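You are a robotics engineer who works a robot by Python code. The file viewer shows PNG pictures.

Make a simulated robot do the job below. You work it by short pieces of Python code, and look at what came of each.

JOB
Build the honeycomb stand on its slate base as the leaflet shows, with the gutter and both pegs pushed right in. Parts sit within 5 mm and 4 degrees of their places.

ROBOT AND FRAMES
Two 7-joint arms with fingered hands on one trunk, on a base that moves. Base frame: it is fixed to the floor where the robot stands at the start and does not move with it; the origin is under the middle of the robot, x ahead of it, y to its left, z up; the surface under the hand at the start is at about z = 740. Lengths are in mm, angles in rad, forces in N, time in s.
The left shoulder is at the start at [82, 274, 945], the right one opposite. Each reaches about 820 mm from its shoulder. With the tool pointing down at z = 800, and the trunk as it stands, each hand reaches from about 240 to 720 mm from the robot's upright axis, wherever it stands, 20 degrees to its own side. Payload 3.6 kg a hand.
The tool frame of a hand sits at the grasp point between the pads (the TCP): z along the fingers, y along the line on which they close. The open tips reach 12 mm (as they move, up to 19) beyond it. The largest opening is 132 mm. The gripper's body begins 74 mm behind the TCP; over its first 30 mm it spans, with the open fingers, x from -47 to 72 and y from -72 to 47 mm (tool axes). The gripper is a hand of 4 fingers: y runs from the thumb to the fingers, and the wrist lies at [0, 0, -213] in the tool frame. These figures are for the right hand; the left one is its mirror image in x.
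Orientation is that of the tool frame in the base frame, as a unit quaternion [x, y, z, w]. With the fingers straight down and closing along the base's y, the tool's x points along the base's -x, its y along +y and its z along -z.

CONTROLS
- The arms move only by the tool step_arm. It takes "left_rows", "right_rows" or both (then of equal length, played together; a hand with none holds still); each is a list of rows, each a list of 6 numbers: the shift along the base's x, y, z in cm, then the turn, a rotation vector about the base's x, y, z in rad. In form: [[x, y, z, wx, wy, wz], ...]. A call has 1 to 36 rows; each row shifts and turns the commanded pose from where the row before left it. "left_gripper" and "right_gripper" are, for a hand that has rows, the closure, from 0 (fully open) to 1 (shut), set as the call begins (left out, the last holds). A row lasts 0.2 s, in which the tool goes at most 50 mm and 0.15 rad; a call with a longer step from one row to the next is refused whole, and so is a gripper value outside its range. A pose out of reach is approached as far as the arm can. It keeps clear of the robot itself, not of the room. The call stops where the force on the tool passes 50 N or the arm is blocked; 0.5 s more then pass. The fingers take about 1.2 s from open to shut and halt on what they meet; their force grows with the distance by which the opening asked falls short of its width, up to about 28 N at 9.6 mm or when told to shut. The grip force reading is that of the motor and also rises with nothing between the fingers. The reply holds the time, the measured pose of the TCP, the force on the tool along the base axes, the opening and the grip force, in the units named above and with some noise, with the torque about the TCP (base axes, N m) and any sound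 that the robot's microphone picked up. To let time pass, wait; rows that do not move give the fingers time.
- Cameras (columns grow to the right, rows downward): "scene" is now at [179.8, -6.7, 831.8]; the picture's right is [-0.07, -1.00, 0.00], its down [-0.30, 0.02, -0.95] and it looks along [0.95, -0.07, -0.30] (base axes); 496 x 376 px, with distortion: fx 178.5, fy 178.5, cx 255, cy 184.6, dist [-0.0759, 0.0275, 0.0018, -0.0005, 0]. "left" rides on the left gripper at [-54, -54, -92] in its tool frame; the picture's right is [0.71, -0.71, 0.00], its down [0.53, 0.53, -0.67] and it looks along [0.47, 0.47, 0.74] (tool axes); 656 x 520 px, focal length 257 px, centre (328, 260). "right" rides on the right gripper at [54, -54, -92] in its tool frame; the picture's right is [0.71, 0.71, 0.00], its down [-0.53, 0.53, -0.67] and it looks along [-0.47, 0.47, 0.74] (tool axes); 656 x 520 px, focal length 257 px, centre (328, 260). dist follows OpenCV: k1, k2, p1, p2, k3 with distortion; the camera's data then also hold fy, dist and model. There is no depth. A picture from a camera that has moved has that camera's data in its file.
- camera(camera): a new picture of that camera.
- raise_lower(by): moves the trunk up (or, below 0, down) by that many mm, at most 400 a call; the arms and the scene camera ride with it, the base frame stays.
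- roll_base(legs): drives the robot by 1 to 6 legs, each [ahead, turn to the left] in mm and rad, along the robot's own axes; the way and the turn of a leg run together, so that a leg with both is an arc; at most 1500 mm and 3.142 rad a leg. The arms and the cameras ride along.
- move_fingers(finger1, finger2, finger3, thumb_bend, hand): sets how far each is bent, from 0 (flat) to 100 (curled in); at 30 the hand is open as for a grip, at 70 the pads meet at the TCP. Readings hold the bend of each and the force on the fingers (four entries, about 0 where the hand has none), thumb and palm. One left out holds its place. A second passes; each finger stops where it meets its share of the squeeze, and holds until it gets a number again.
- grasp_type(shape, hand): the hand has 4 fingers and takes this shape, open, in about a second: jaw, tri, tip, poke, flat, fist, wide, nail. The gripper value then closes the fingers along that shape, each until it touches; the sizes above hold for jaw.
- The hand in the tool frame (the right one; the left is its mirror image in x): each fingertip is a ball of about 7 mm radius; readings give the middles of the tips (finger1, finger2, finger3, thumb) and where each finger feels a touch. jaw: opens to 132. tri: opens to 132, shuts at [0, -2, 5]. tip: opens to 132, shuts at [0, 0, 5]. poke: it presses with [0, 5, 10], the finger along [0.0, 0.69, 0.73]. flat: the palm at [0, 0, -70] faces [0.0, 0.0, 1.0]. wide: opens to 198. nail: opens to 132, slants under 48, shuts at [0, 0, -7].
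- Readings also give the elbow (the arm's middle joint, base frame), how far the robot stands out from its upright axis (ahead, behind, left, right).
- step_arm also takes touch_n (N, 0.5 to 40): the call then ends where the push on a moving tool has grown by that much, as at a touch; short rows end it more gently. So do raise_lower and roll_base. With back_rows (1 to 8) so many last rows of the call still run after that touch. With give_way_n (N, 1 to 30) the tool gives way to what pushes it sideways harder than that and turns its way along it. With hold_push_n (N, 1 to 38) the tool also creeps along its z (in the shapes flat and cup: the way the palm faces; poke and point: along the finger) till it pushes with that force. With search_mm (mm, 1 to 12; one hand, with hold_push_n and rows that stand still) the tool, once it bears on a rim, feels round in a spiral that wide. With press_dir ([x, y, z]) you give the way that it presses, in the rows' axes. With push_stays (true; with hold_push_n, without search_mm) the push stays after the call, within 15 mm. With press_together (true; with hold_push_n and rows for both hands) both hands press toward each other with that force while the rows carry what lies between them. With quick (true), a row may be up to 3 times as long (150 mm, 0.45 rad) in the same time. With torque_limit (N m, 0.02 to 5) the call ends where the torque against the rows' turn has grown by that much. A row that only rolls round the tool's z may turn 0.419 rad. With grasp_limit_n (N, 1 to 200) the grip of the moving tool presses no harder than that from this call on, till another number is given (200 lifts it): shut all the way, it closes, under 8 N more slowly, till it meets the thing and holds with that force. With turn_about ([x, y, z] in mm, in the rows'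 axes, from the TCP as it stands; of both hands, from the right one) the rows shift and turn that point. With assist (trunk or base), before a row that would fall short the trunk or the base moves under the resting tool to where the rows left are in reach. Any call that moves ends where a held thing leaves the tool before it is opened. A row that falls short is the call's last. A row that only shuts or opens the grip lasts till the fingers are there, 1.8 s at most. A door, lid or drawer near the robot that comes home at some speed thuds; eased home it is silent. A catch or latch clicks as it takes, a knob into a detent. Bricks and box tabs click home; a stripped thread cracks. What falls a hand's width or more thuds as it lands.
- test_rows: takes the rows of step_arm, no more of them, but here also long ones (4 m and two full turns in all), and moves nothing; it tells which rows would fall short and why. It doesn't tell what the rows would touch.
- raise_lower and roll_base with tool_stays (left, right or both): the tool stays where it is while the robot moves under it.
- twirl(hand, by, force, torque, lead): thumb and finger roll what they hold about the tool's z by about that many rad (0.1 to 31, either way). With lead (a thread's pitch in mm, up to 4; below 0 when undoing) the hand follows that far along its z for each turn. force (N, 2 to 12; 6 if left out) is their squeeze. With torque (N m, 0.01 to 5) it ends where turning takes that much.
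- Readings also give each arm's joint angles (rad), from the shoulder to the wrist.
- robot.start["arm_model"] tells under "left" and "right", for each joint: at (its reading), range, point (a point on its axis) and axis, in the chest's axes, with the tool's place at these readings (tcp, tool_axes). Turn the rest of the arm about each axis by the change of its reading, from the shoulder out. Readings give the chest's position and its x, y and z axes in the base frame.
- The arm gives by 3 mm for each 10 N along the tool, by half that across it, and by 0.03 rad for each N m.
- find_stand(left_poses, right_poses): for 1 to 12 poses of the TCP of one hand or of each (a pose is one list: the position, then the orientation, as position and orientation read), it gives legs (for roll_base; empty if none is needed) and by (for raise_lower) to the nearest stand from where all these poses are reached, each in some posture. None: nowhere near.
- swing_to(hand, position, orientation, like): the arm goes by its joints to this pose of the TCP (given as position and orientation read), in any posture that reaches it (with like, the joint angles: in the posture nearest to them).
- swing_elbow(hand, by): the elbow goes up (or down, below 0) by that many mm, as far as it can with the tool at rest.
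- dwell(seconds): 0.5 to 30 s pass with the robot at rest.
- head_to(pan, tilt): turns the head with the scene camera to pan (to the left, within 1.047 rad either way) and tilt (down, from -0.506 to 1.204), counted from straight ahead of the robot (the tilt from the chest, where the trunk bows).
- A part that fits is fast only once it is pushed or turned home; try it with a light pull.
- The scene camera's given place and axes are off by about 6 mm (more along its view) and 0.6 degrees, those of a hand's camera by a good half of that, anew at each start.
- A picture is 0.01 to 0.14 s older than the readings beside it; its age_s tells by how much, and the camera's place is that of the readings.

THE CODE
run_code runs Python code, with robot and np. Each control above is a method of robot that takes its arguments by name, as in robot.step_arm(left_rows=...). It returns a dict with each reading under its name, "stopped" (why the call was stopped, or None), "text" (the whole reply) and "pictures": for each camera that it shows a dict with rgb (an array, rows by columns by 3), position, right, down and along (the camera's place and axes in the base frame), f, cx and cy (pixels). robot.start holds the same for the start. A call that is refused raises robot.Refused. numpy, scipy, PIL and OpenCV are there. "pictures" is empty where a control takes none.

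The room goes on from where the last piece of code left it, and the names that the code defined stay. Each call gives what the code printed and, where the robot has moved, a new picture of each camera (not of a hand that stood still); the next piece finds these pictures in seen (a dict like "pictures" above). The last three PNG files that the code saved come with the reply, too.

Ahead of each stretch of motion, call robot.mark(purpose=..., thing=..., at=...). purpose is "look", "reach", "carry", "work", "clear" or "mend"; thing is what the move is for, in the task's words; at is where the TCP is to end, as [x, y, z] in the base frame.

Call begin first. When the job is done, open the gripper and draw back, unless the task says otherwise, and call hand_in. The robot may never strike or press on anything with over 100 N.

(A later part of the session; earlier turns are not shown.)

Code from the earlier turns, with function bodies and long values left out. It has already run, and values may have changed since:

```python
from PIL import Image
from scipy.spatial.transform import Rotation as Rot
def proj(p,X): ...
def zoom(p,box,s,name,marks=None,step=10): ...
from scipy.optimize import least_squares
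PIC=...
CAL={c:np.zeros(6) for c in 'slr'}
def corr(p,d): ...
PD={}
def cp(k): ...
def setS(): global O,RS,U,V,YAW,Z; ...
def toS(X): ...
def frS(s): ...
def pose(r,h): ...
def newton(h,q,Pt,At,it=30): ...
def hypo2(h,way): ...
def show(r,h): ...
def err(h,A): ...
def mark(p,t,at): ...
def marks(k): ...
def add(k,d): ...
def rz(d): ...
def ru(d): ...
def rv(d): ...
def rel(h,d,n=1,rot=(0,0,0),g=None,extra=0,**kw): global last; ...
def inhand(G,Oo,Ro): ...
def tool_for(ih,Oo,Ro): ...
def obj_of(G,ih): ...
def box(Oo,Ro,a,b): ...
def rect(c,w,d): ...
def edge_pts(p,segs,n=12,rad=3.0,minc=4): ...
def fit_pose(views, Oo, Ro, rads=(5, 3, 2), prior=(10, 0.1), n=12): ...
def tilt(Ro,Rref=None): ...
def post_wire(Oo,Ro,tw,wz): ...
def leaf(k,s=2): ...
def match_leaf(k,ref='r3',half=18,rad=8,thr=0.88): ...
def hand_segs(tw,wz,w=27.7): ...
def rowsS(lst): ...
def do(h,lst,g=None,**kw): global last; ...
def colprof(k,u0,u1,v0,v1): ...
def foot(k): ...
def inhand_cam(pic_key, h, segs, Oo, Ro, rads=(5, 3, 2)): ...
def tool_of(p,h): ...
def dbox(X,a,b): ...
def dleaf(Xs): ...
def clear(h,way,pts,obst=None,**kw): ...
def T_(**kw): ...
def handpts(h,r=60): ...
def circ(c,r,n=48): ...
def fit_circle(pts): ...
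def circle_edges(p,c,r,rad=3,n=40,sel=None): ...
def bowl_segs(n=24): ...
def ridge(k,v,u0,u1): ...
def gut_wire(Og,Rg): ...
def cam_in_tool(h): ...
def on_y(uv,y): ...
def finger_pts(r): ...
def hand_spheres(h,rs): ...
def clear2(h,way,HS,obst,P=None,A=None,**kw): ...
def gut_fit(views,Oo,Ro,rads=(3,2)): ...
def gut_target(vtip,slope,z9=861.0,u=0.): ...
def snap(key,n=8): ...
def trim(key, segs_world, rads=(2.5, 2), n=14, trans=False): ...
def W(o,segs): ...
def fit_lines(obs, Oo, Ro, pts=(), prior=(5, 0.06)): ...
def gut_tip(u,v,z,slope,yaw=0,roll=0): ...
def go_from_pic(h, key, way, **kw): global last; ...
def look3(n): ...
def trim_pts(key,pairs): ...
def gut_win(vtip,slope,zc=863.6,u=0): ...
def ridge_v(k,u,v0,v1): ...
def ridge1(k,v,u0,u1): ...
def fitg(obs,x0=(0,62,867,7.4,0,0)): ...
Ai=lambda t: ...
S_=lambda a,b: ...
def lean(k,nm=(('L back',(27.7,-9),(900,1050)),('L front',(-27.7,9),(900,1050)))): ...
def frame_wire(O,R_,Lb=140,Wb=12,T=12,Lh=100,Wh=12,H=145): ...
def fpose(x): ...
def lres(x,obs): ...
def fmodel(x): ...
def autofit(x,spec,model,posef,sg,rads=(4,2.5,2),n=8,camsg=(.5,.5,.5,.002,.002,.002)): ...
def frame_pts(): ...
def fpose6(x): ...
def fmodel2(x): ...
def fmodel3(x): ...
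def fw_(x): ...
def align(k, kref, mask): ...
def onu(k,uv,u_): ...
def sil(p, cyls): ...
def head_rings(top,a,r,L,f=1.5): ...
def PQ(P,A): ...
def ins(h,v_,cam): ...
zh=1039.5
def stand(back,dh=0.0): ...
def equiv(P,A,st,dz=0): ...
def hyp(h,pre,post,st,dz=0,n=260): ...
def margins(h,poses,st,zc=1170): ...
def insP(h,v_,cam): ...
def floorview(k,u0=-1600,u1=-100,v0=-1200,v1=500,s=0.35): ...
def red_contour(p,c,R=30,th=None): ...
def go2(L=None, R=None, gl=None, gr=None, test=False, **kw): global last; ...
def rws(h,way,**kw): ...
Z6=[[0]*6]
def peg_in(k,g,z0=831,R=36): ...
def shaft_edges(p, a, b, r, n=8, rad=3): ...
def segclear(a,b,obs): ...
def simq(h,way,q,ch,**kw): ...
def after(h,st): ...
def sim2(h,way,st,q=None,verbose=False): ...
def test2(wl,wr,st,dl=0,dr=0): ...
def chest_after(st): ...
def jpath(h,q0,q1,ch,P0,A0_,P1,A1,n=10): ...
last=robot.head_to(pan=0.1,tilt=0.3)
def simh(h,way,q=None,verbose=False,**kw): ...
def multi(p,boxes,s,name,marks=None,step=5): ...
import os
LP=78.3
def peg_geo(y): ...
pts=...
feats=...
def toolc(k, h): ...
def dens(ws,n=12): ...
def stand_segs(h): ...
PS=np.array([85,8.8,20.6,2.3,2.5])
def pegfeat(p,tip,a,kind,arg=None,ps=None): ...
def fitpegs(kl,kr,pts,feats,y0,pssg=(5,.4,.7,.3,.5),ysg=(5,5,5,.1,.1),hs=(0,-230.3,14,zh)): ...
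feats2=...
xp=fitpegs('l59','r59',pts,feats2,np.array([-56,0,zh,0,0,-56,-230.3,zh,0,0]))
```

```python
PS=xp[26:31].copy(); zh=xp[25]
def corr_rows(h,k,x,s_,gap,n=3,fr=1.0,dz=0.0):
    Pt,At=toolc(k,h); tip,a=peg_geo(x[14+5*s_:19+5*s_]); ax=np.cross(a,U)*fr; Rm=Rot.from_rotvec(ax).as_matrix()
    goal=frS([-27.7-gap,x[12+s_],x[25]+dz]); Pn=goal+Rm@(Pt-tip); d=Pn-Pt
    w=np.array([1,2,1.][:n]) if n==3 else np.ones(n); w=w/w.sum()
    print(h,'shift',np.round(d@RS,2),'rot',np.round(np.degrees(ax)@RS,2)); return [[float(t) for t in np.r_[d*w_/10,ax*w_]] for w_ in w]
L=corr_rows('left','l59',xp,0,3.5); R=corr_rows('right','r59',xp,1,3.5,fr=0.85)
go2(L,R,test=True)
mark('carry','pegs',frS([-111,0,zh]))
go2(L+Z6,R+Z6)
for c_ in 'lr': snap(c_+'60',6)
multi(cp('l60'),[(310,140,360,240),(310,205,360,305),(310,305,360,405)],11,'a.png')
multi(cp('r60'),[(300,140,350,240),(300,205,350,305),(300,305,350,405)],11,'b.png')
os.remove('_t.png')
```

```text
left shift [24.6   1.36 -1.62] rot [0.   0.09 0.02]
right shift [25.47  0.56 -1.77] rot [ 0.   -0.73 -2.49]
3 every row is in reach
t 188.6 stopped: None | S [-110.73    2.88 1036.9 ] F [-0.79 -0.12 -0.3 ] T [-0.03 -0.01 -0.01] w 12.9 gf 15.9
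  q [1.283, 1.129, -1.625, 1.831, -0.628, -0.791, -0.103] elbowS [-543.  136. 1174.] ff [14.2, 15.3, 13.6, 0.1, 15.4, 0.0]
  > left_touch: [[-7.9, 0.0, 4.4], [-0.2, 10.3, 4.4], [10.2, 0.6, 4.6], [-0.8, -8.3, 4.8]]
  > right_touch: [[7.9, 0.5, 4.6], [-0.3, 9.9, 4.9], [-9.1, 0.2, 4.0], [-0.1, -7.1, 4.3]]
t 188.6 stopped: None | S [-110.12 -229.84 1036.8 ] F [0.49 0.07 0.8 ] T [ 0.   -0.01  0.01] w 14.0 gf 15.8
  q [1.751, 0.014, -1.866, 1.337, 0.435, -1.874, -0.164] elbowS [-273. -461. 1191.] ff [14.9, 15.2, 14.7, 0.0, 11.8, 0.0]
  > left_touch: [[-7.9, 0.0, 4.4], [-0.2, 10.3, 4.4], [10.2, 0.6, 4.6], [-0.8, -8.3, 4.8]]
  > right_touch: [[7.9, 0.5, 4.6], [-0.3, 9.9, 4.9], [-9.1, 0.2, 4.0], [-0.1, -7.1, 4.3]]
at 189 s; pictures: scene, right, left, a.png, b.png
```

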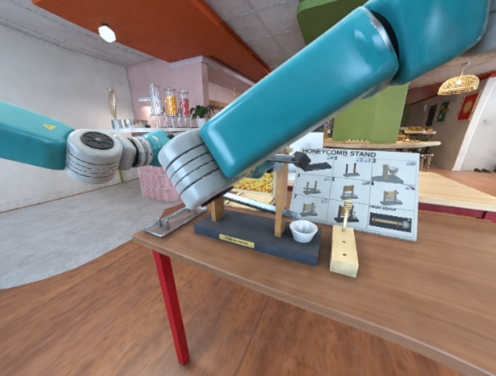

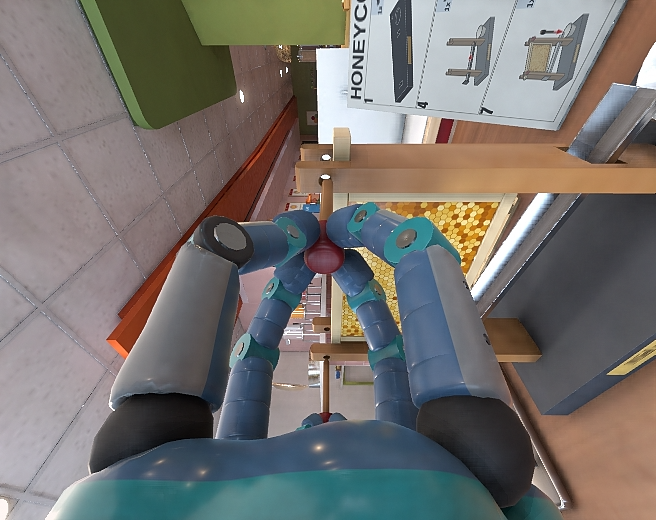

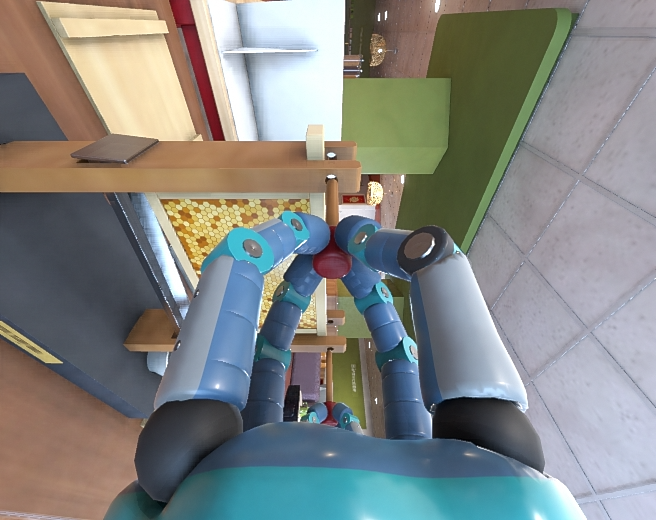

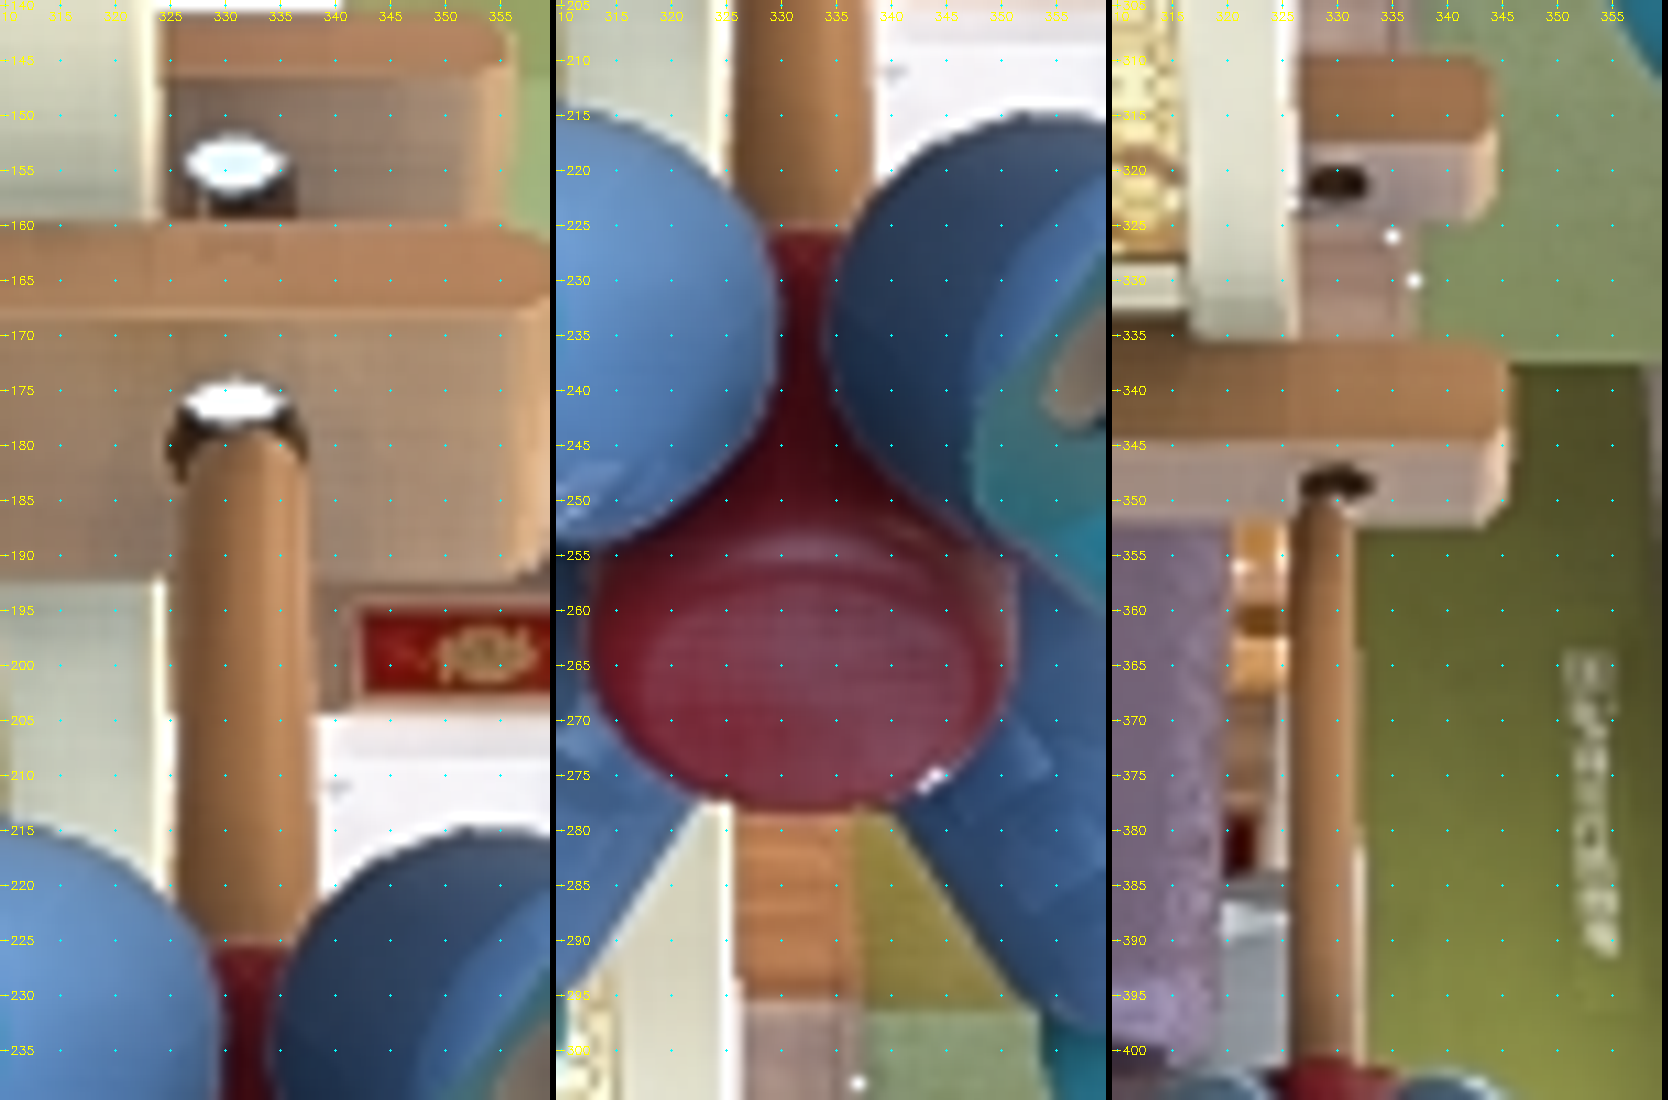

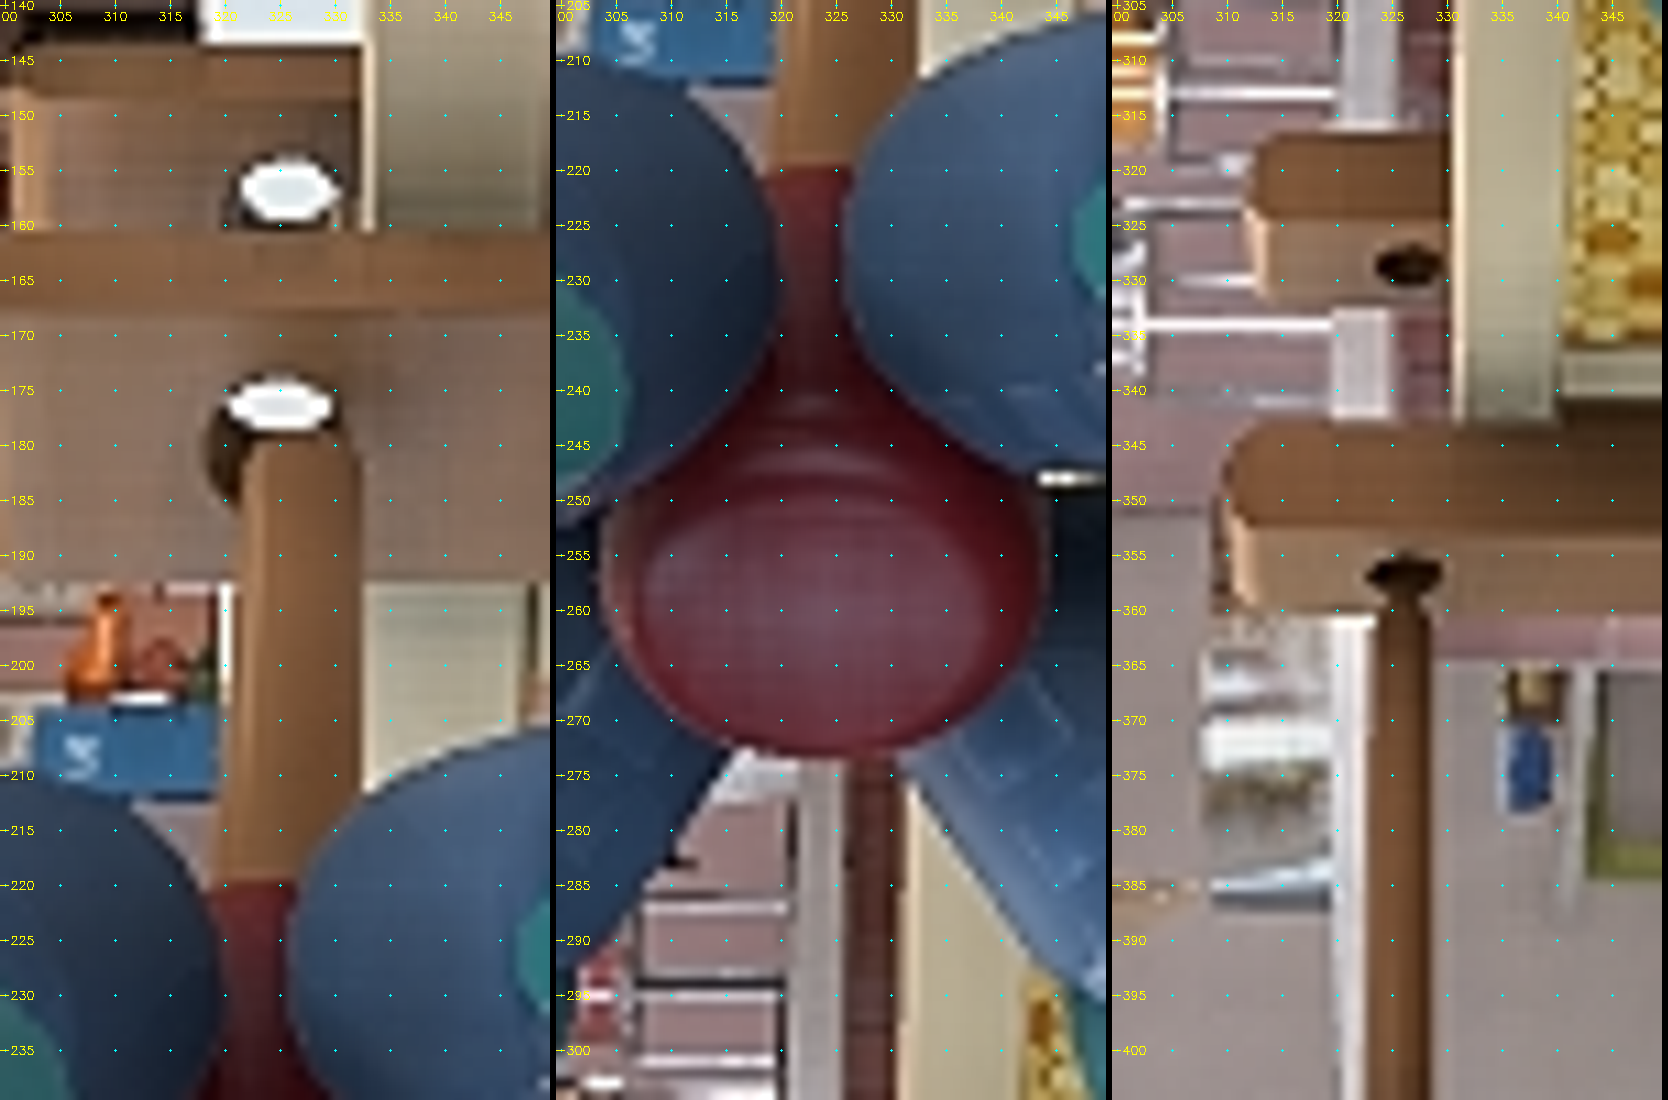

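```python
pts=[('l60',(-27.7,0),(331.0,180.1),1),('l60',(14,0),(330.9,157.4),.6),('l60',(-27.7,1),(330.0,348.5),1),('l60',(14,1),(329.9,321.2),1),
     ('r60',(-27.7,1),(324.9,180.2),1),('r60',(14,1),(325.6,159.4),.6),('r60',(-27.7,0),(326.0,356.5),1),('r60',(14,0),(326.3,328.6),1)]
feats=[('l60',0,'tiprow',None,178.8,1),('l60',0,'col',185,331.8,1),('l60',0,'col',215,331.9,1),('l60',0,'headcol',None,331.8,1),('l60',0,'headbot',None,278.5,1),('l60',0,'headtop',None,225.6,.7),('l60',0,'headw',None,39,.7),
       ('r60',0,'tiprow',None,357.7,.5),('r60',0,'col',365,325.5,1),('r60',0,'col',400,325.7,1),
       ('r60',1,'tiprow',None,178.7,1),('r60',1,'col',185,327.1,1),('r60',1,'col',210,326.1,1),('r60',1,'headcol',None,323.9,1),('r60',1,'headbot',None,273.5,1),('r60',1,'headtop',None,219.7,.7),('r60',1,'headw',None,40.8,.7),
       ('l60',1,'tiprow',None,350.0,.6),('l60',1,'col',355,328.7,1),('l60',1,'col',398,329.2,1),('l60',1,'headtop',None,400.7,1)]
xq=fitpegs('l60','r60',pts,feats,np.array([-31,0,zh,0,0,-31,-230.3,zh,0,0]),pssg=(.4,.05,.2,.1,.1),hs=(0.1,-230.45,14.05,zh))
```

```text
res [ 0.1  0.   0.   0.   0.  -0.1  0.1 -0.1 -0.1 -0.1  0.1  0.1  0.2  0.1  0.3  0.   0.   0.1 -0.1 -0.  -0.1  0.1 -0.   0.1  0.2 -0.3 -0.   0.  -0.1 -0.   0.
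 -0.  -0.2 -0.3  0.  -0.3  0.2]
cams [0.2 1.3 0.3] [-0.09  0.03 -0.01] [-0.7  0.2  1.4] [ 0.08  0.12 -0.13] holes v [   0.15 -230.37] slot 14.08 zh 1038.32 PS [82.99  8.84 20.51  2.29  2.5 ]
L tip rel hole [-3.22 -0.33  0.52] yaw,pitch deg [0.29 0.33] sd [0.49 0.33 0.42] [0.33 0.16]
R tip rel hole [-3.09  0.64 -1.68] yaw,pitch deg [ 0.48 -0.5 ] sd [0.38 0.3  0.44] [0.28 0.15]
left [-111.3     1.71 1038.22] tip in tool [ 2.17  0.62 80.38] head mid [1.77 1.44 7.6 ]
right [-107.98 -228.67 1037.26] tip in tool [-0.57  2.3  77.17] head mid [ 1.07 -1.04  4.48]
at 189 s; pictures: none, as the robot has not moved
```

```python
mark('work','left peg',frS([-45,1.7,zh]))
do('left',[([1.5,0.3,-0.55],1,(0,0.2,-0.1)),([6,0,0],2),([54,0,0],11),([4.5,0,0],2),([0,0,0],2)],touch_n=3)
print(np.array(last.get('left_mean force',[0,0,0]))@RS)
for c_ in 'lr': snap(c_+'61',6)
zoom(cp('l61'),(280,150,390,300),8,'a.png',None)
zoom(cp('r61'),(295,305,360,405),11,'b.png',None,5)
```

```text
t 192.7 stopped: None | S [ -43.96    4.09 1037.3 ] F [-0.32 -0.55  0.3 ] T [ 0.02 -0.02 -0.04] w 12.9 gf 16.1
  q [1.323, 0.962, -1.606, 1.539, -0.634, -0.665, -0.042] elbowS [-498.  107. 1159.] ff [13.9, 16.7, 13.9, 0.0, 16.0, 0.0]
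  > left_touch: [[-8.2, 0.1, 4.3], [0.1, 10.3, 4.0], [10.4, 0.0, 4.2], [-0.3, -7.2, 4.9]]
  > right_touch: [[7.9, -0.4, 5.3], [-0.5, 9.5, 3.8], [-9.1, 0.1, 3.8], [0.7, -7.0, 5.7]]
[-0.25 -0.38  0.12]
at 193 s; pictures: scene, left, a.png, b.png
```

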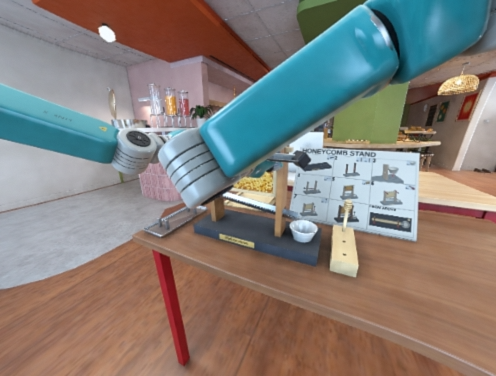

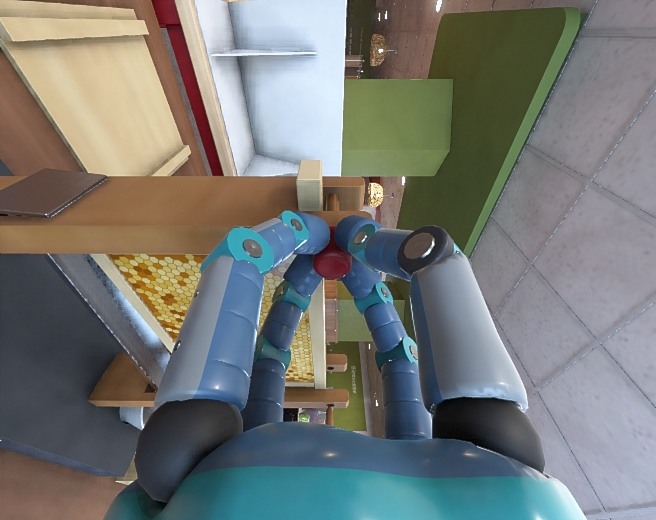

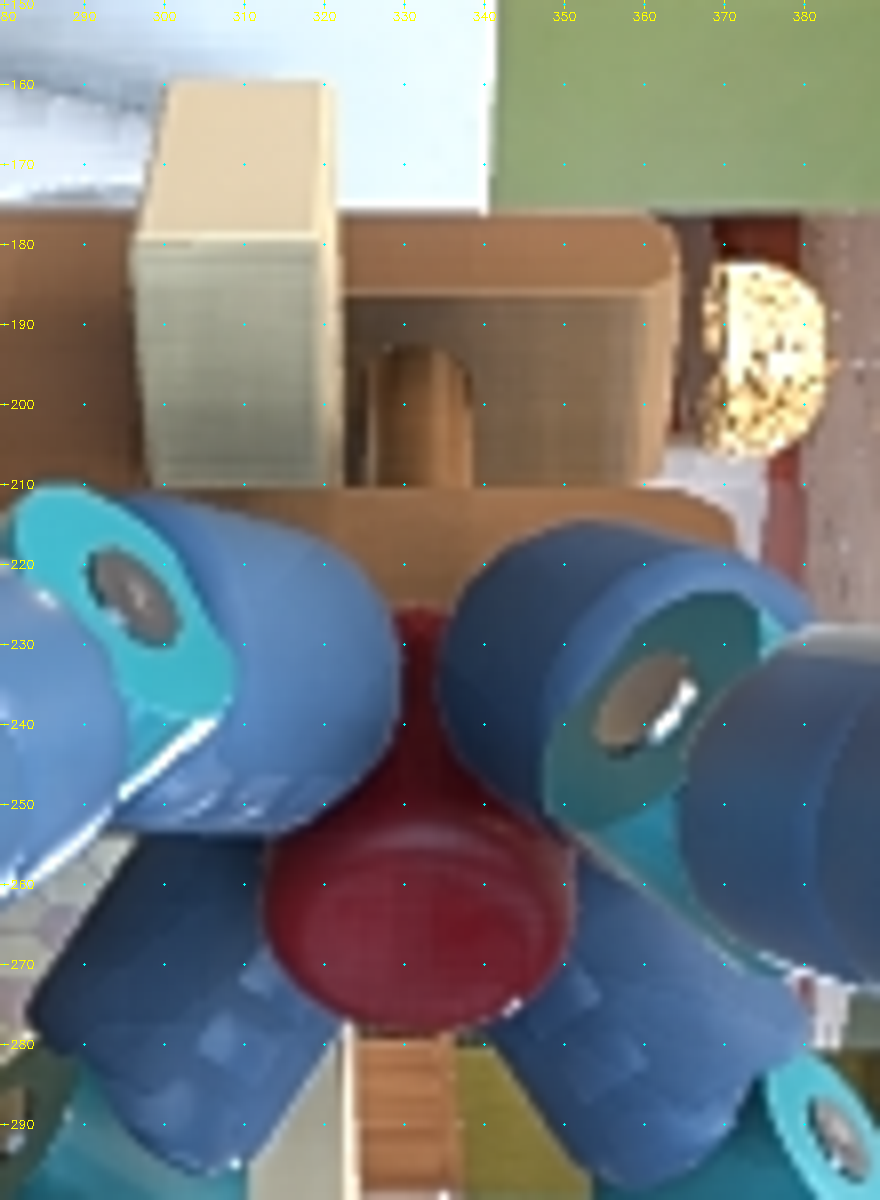

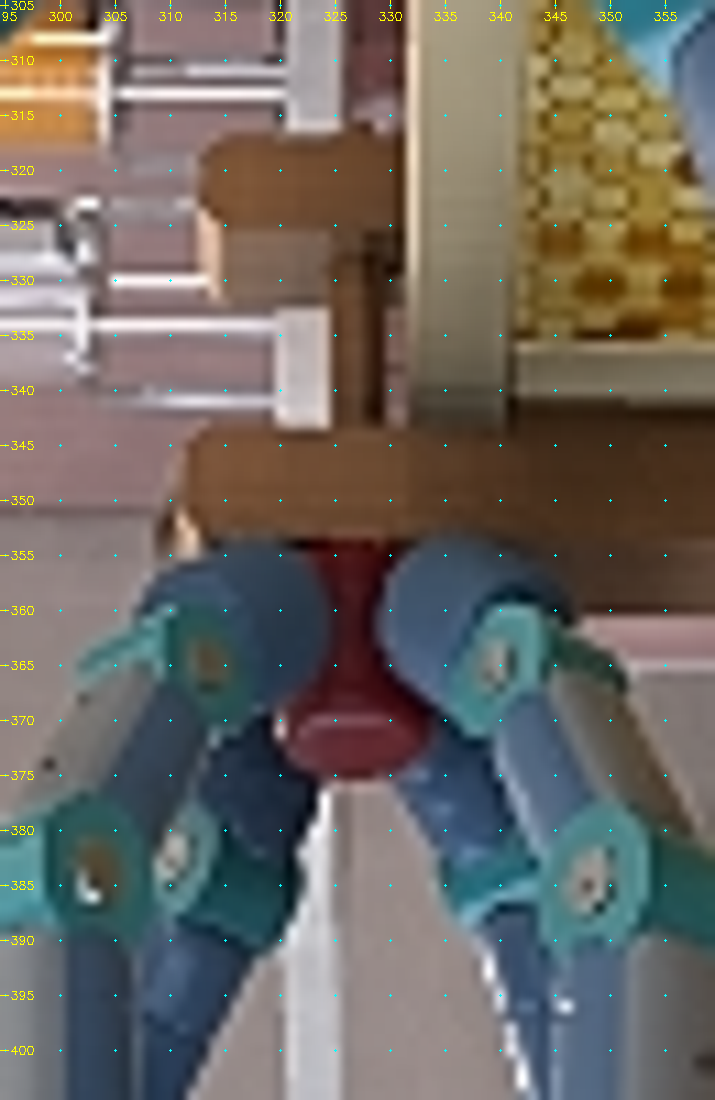

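```python
uL0=toS(pose(last,'left')[0])[0]
do('left',[([2,-0.7,0],1),([9,0,0],6)],touch_n=2.5)
for c_ in 'lr': snap(c_+'62',6)
zoom(cp('l62'),(280,150,390,300),8,'a.png',None)
zoom(cp('r62'),(295,305,360,405),11,'b.png',None,5)
```

```text
t 194.5 stopped: stopped in row 6 (left hand): the force on the tool changed by as much as was asked; the commanded pose now lies on the row's line, as far along as the tool got | S [ -37.72    2.3  1038.2 ] F [-0.75 -0.42  2.8 ] T [0.02 0.01 0.01] w 12.9 gf 15.8
  q [1.325, 0.941, -1.599, 1.506, -0.634, -0.651, -0.04] elbowS [-493.  103. 1163.] ff [13.6, 17.0, 14.2, 0.1, 17.0, 0.0]
  > left_touch: [[-8.0, -0.5, 4.5], [0.1, 10.2, 5.4], [9.4, -0.7, 4.2], [0.3, -8.4, 4.8]]
  > right_touch: [[8.6, 0.3, 5.1], [0.3, 9.8, 3.7], [-8.7, 0.2, 4.7], [0.9, -7.4, 4.2]]
at 195 s; pictures: scene, left, a.png, b.png
```

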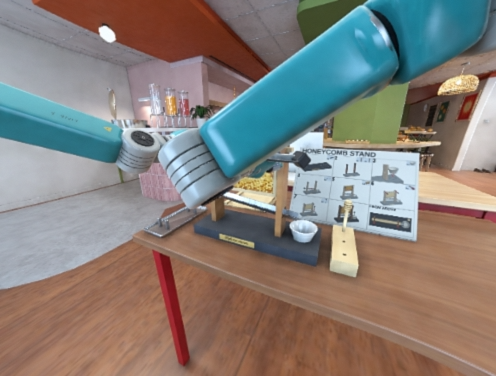

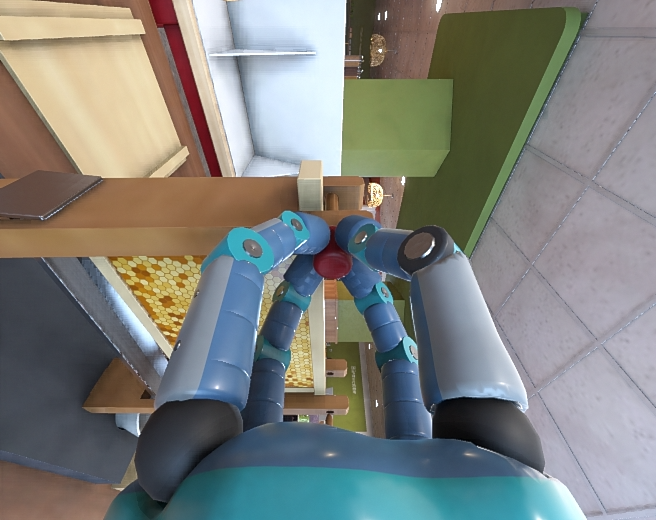

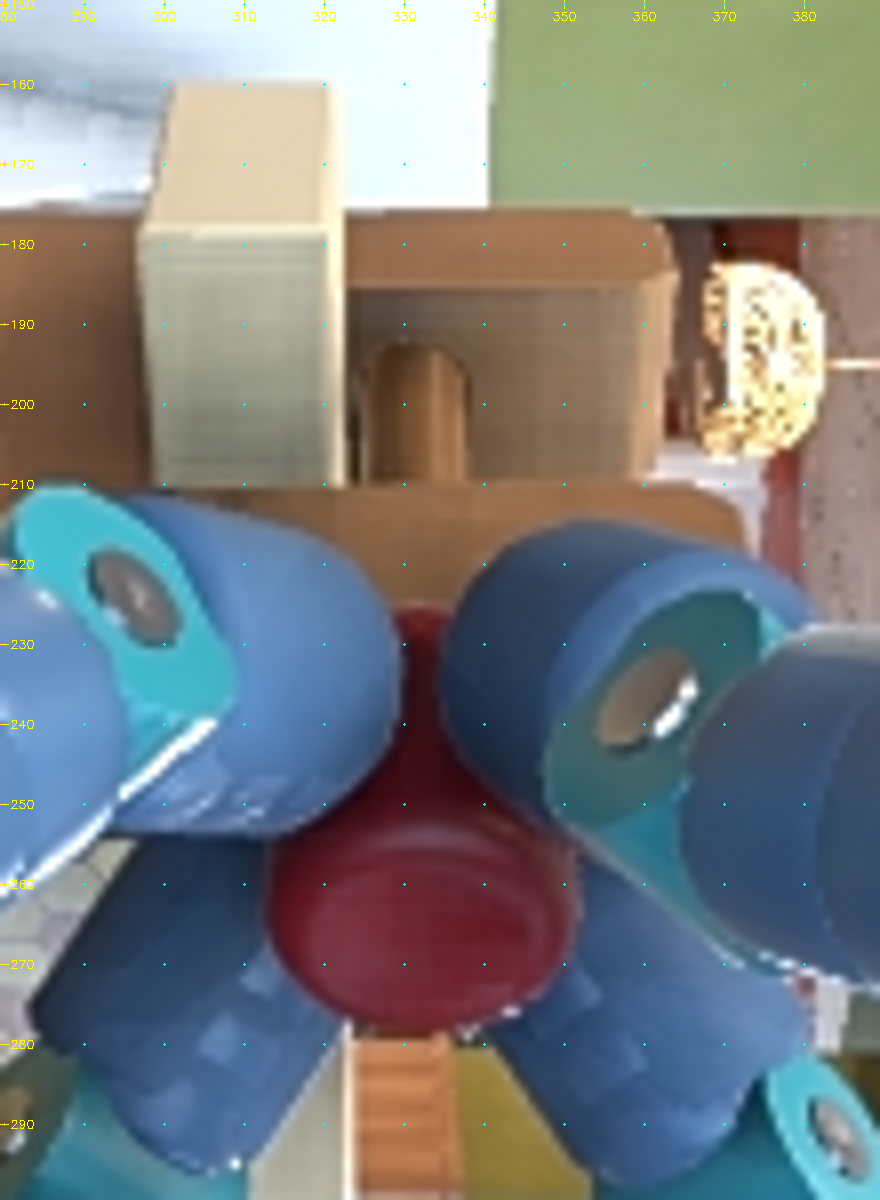

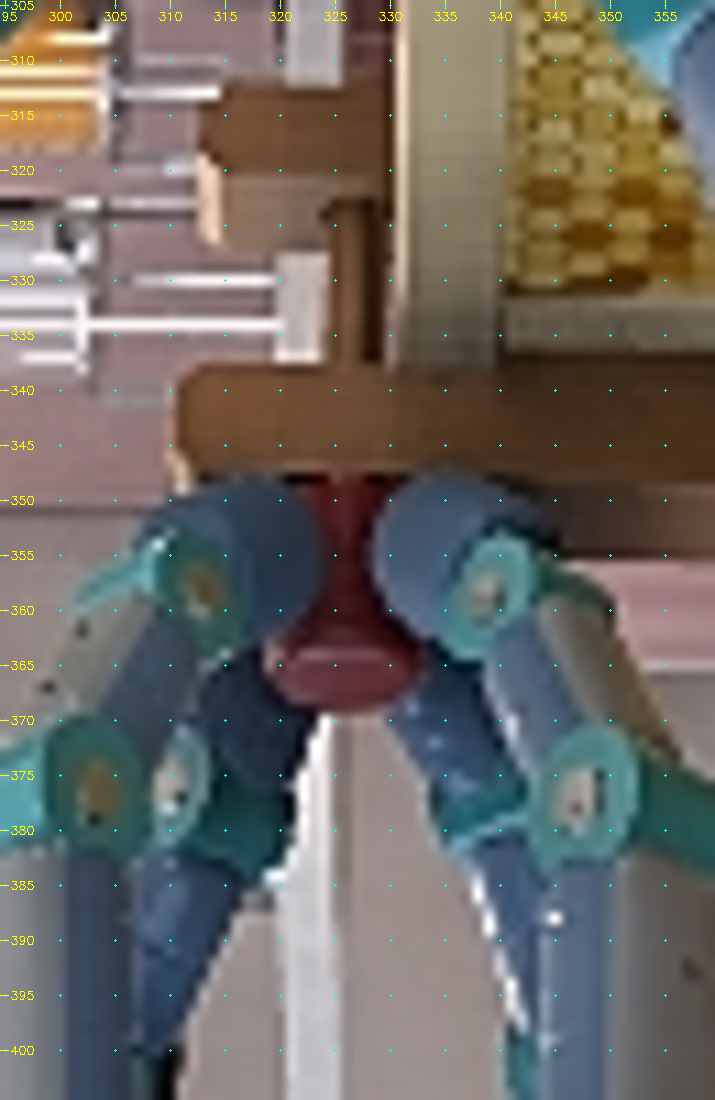

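```python
uL1=toS(pose(last,'left')[0])[0]; print(uL0,uL1)
mark('clear','left peg',frS([-115,2,zh]))
do('left',[([-5.8,-0.3,-0.4],3)])
snap('r63',4)
do('left',[([0,0,0],3),([-10,0,0],1),([-50,0,0],2),([-10,0,0],1)],g=0.6)
for c_ in 'lr': snap(c_+'64',6)
multi(cp('r63'),[(300,305,355,405)],11,'c.png')
multi(cp('l64'),[(305,120,360,220),(310,305,360,405)],11,'a.png')
multi(cp('r64'),[(300,140,350,240),(300,305,350,405)],11,'b.png')
os.remove('_t.png')
```

```text
-43.962103090247574 -37.7246168404162
t 195.6 stopped: None | S [ -41.68    1.7  1037.1 ] F [-1.38  1.11  0.5 ] T [ 0.   -0.01  0.03] w 12.9 gf 16.0
  q [1.321, 0.955, -1.6, 1.532, -0.63, -0.663, -0.047] elbowS [-495.  107. 1162.] ff [13.9, 17.1, 13.7, 0.1, 16.6, 0.1]
  > left_touch: [[-7.3, 0.9, 3.7], [0.0, 9.1, 4.6], [9.8, -0.1, 3.5], [-0.2, -7.6, 5.5]]
  > right_touch: [[8.0, 0.4, 5.4], [-0.7, 9.4, 3.5], [-9.5, -0.3, 4.0], [-0.2, -6.6, 4.0]]
t 198.5 stopped: None | S [-111.82    1.4  1036.6 ] F [0.79 0.12 0.5 ] T [-0.02  0.02 -0.01] w 53.0 gf 0.0
  q [1.265, 1.134, -1.602, 1.838, -0.627, -0.787, -0.12] elbowS [-548.  136. 1168.] ff [0.0, 0.0, 0.0, 0.1, 0.1, 0.0]
  > right_touch: [[8.5, 0.2, 5.6], [0.2, 10.1, 4.3], [-9.6, -0.1, 3.6], [-0.2, -6.5, 3.7]]
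at 199 s; pictures: scene, left, c.png, a.png, b.png
```

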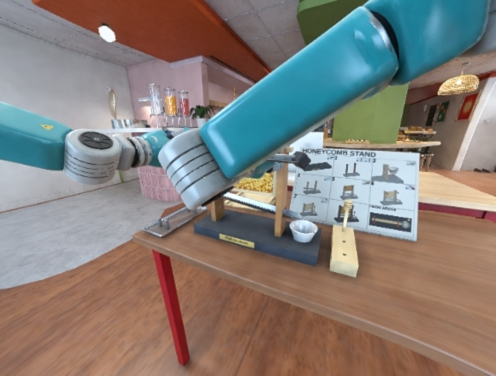

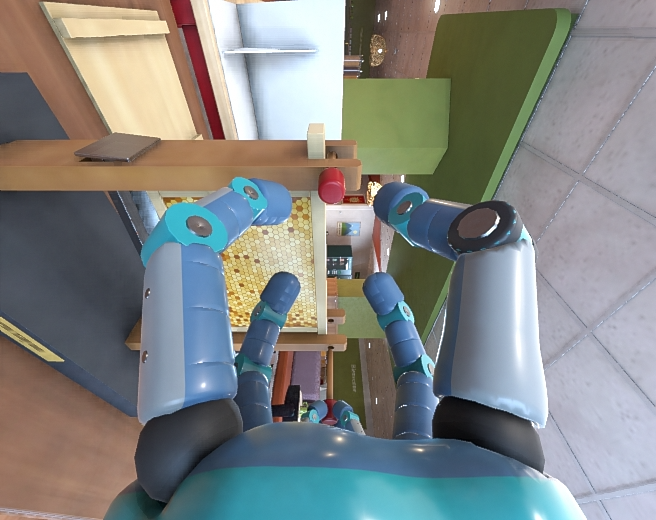

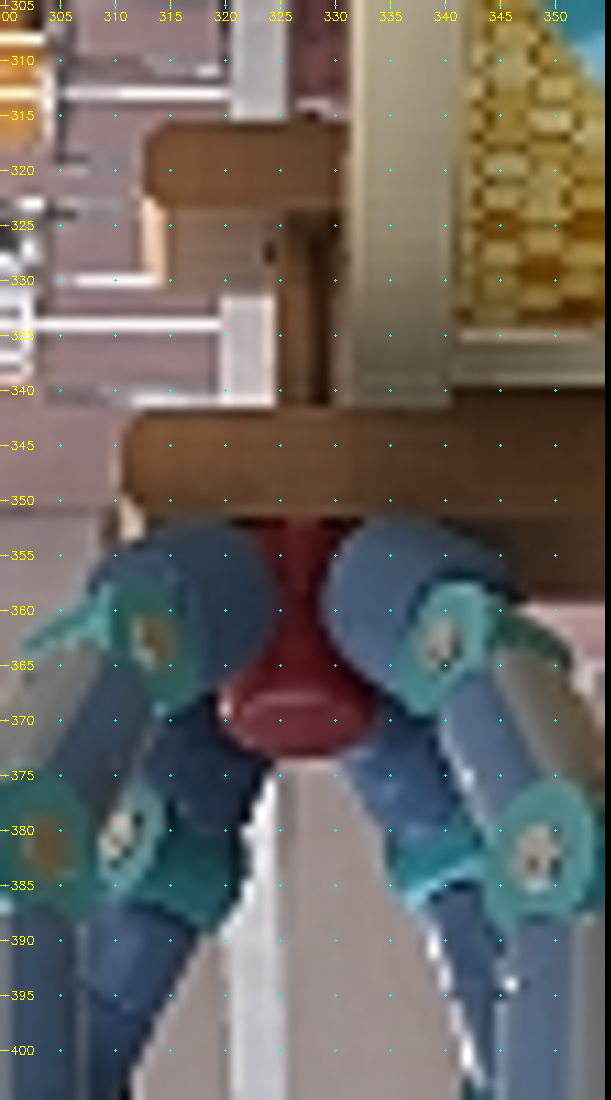

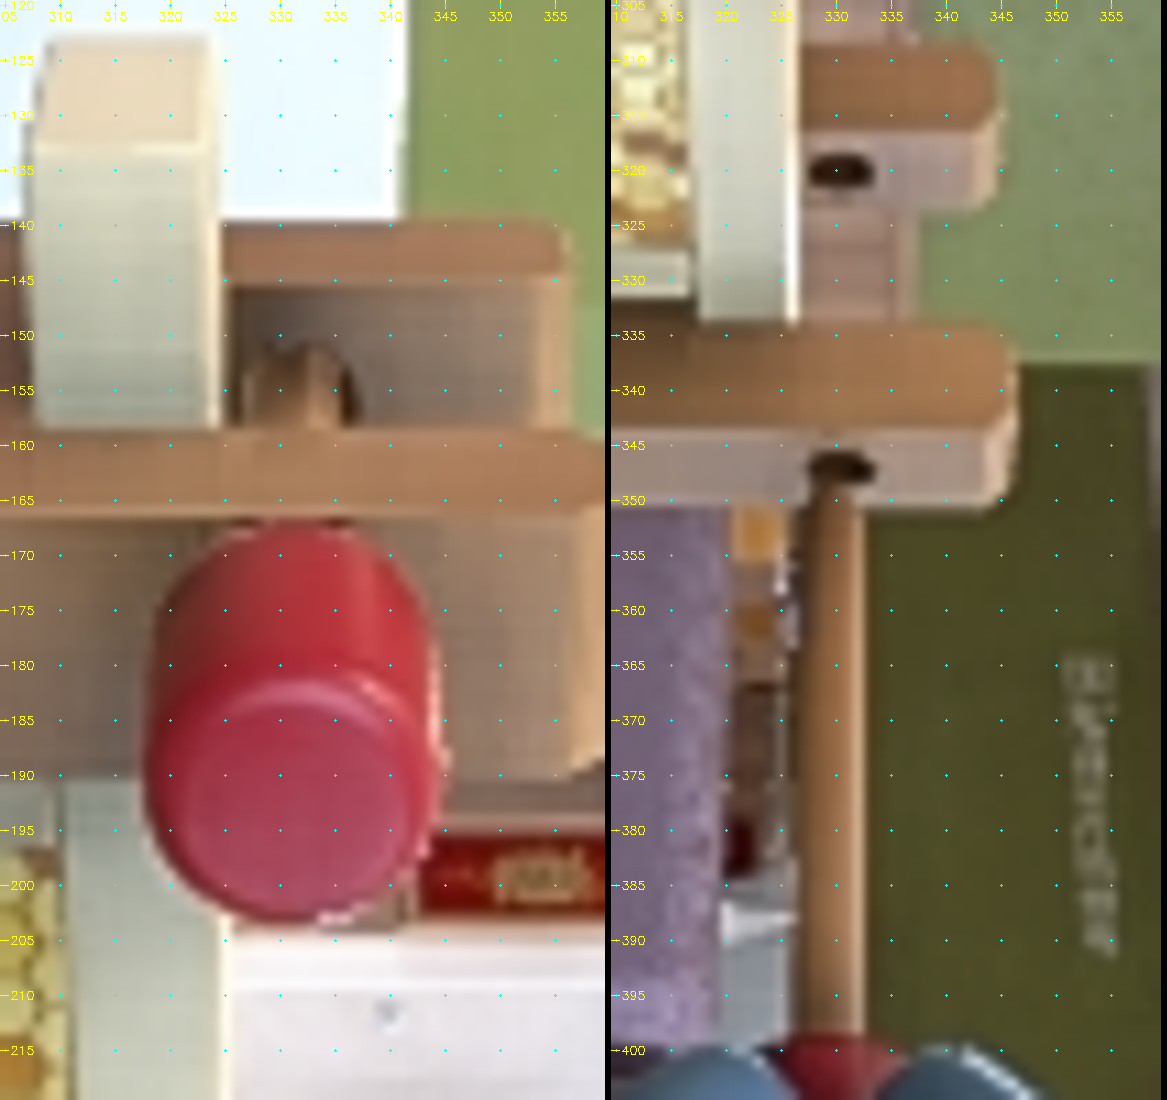

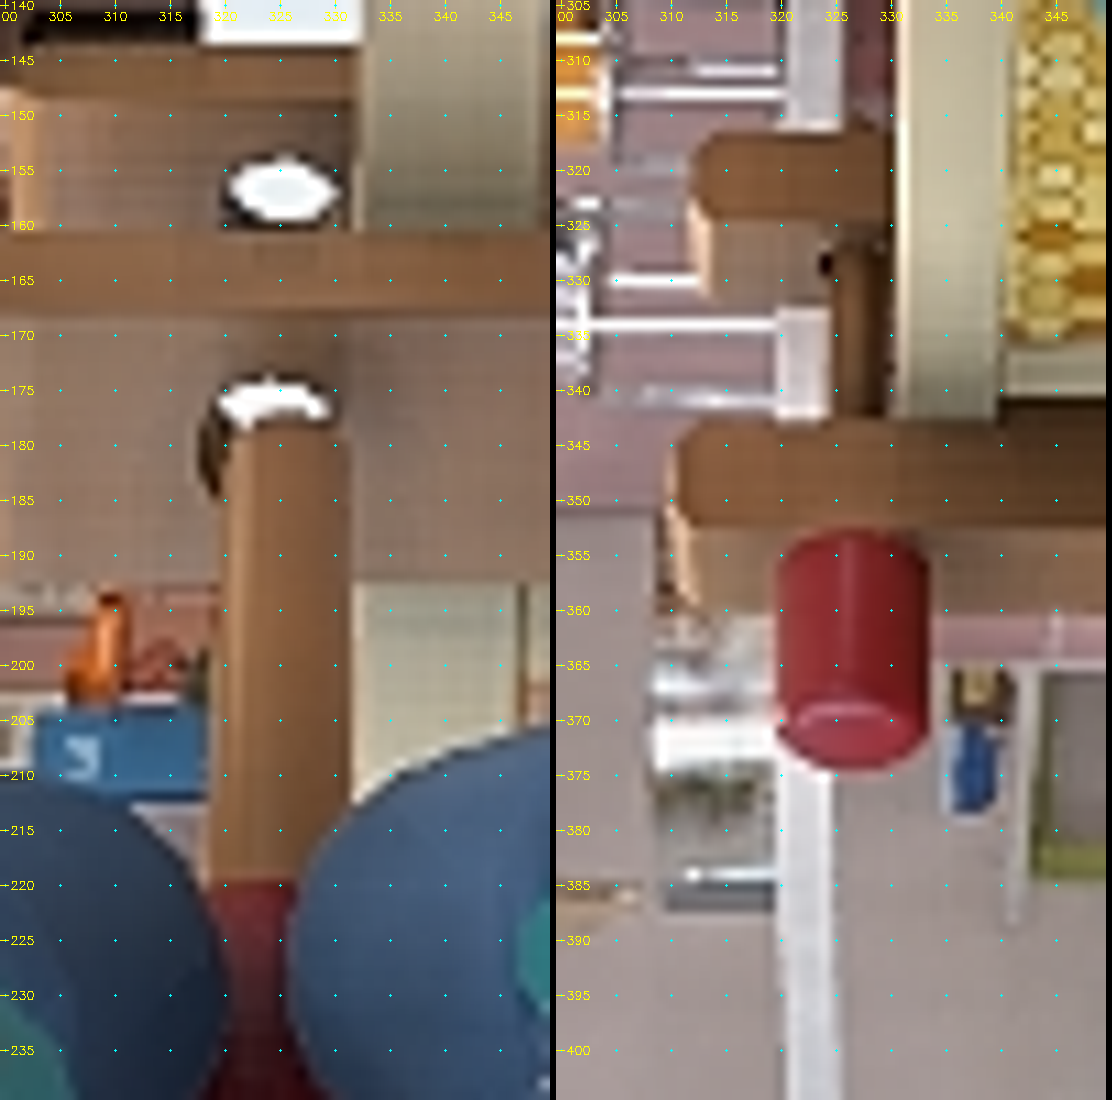

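```python
mark('work','right peg',frS([-42,-229,zh]))
do('right',[([1.3,0.5,1.1],1),([6,0,0],2),([54,0,0],11),([6.2,0,0],3),([0,0,0],2)],touch_n=3)
print(np.array(last.get('right_mean force',[0,0,0]))@RS)
for c_ in 'lr': snap(c_+'65',6)
zoom(cp('r65'),(270,150,380,300),8,'a.png',None)
zoom(cp('l65'),(300,295,365,395),11,'b.png',None,5)
```

```text
t 202.8 stopped: None | S [ -43.04 -229.3  1038.4 ] F [ 0.07  0.21 -0.5 ] T [0.   0.04 0.03] w 13.9 gf 16.5
  q [1.714, 0.045, -1.892, 1.148, 0.387, -1.672, -0.222] elbowS [-267. -475. 1183.] ff [14.8, 15.3, 14.8, 0.0, 12.3, 0.1]
  > right_touch: [[8.4, 0.0, 5.5], [-0.2, 9.1, 3.3], [-8.2, -0.1, 3.4], [0.2, -6.9, 4.0]]
[-0.67 -0.08  0.09]
at 203 s; pictures: scene, right, a.png, b.png
```

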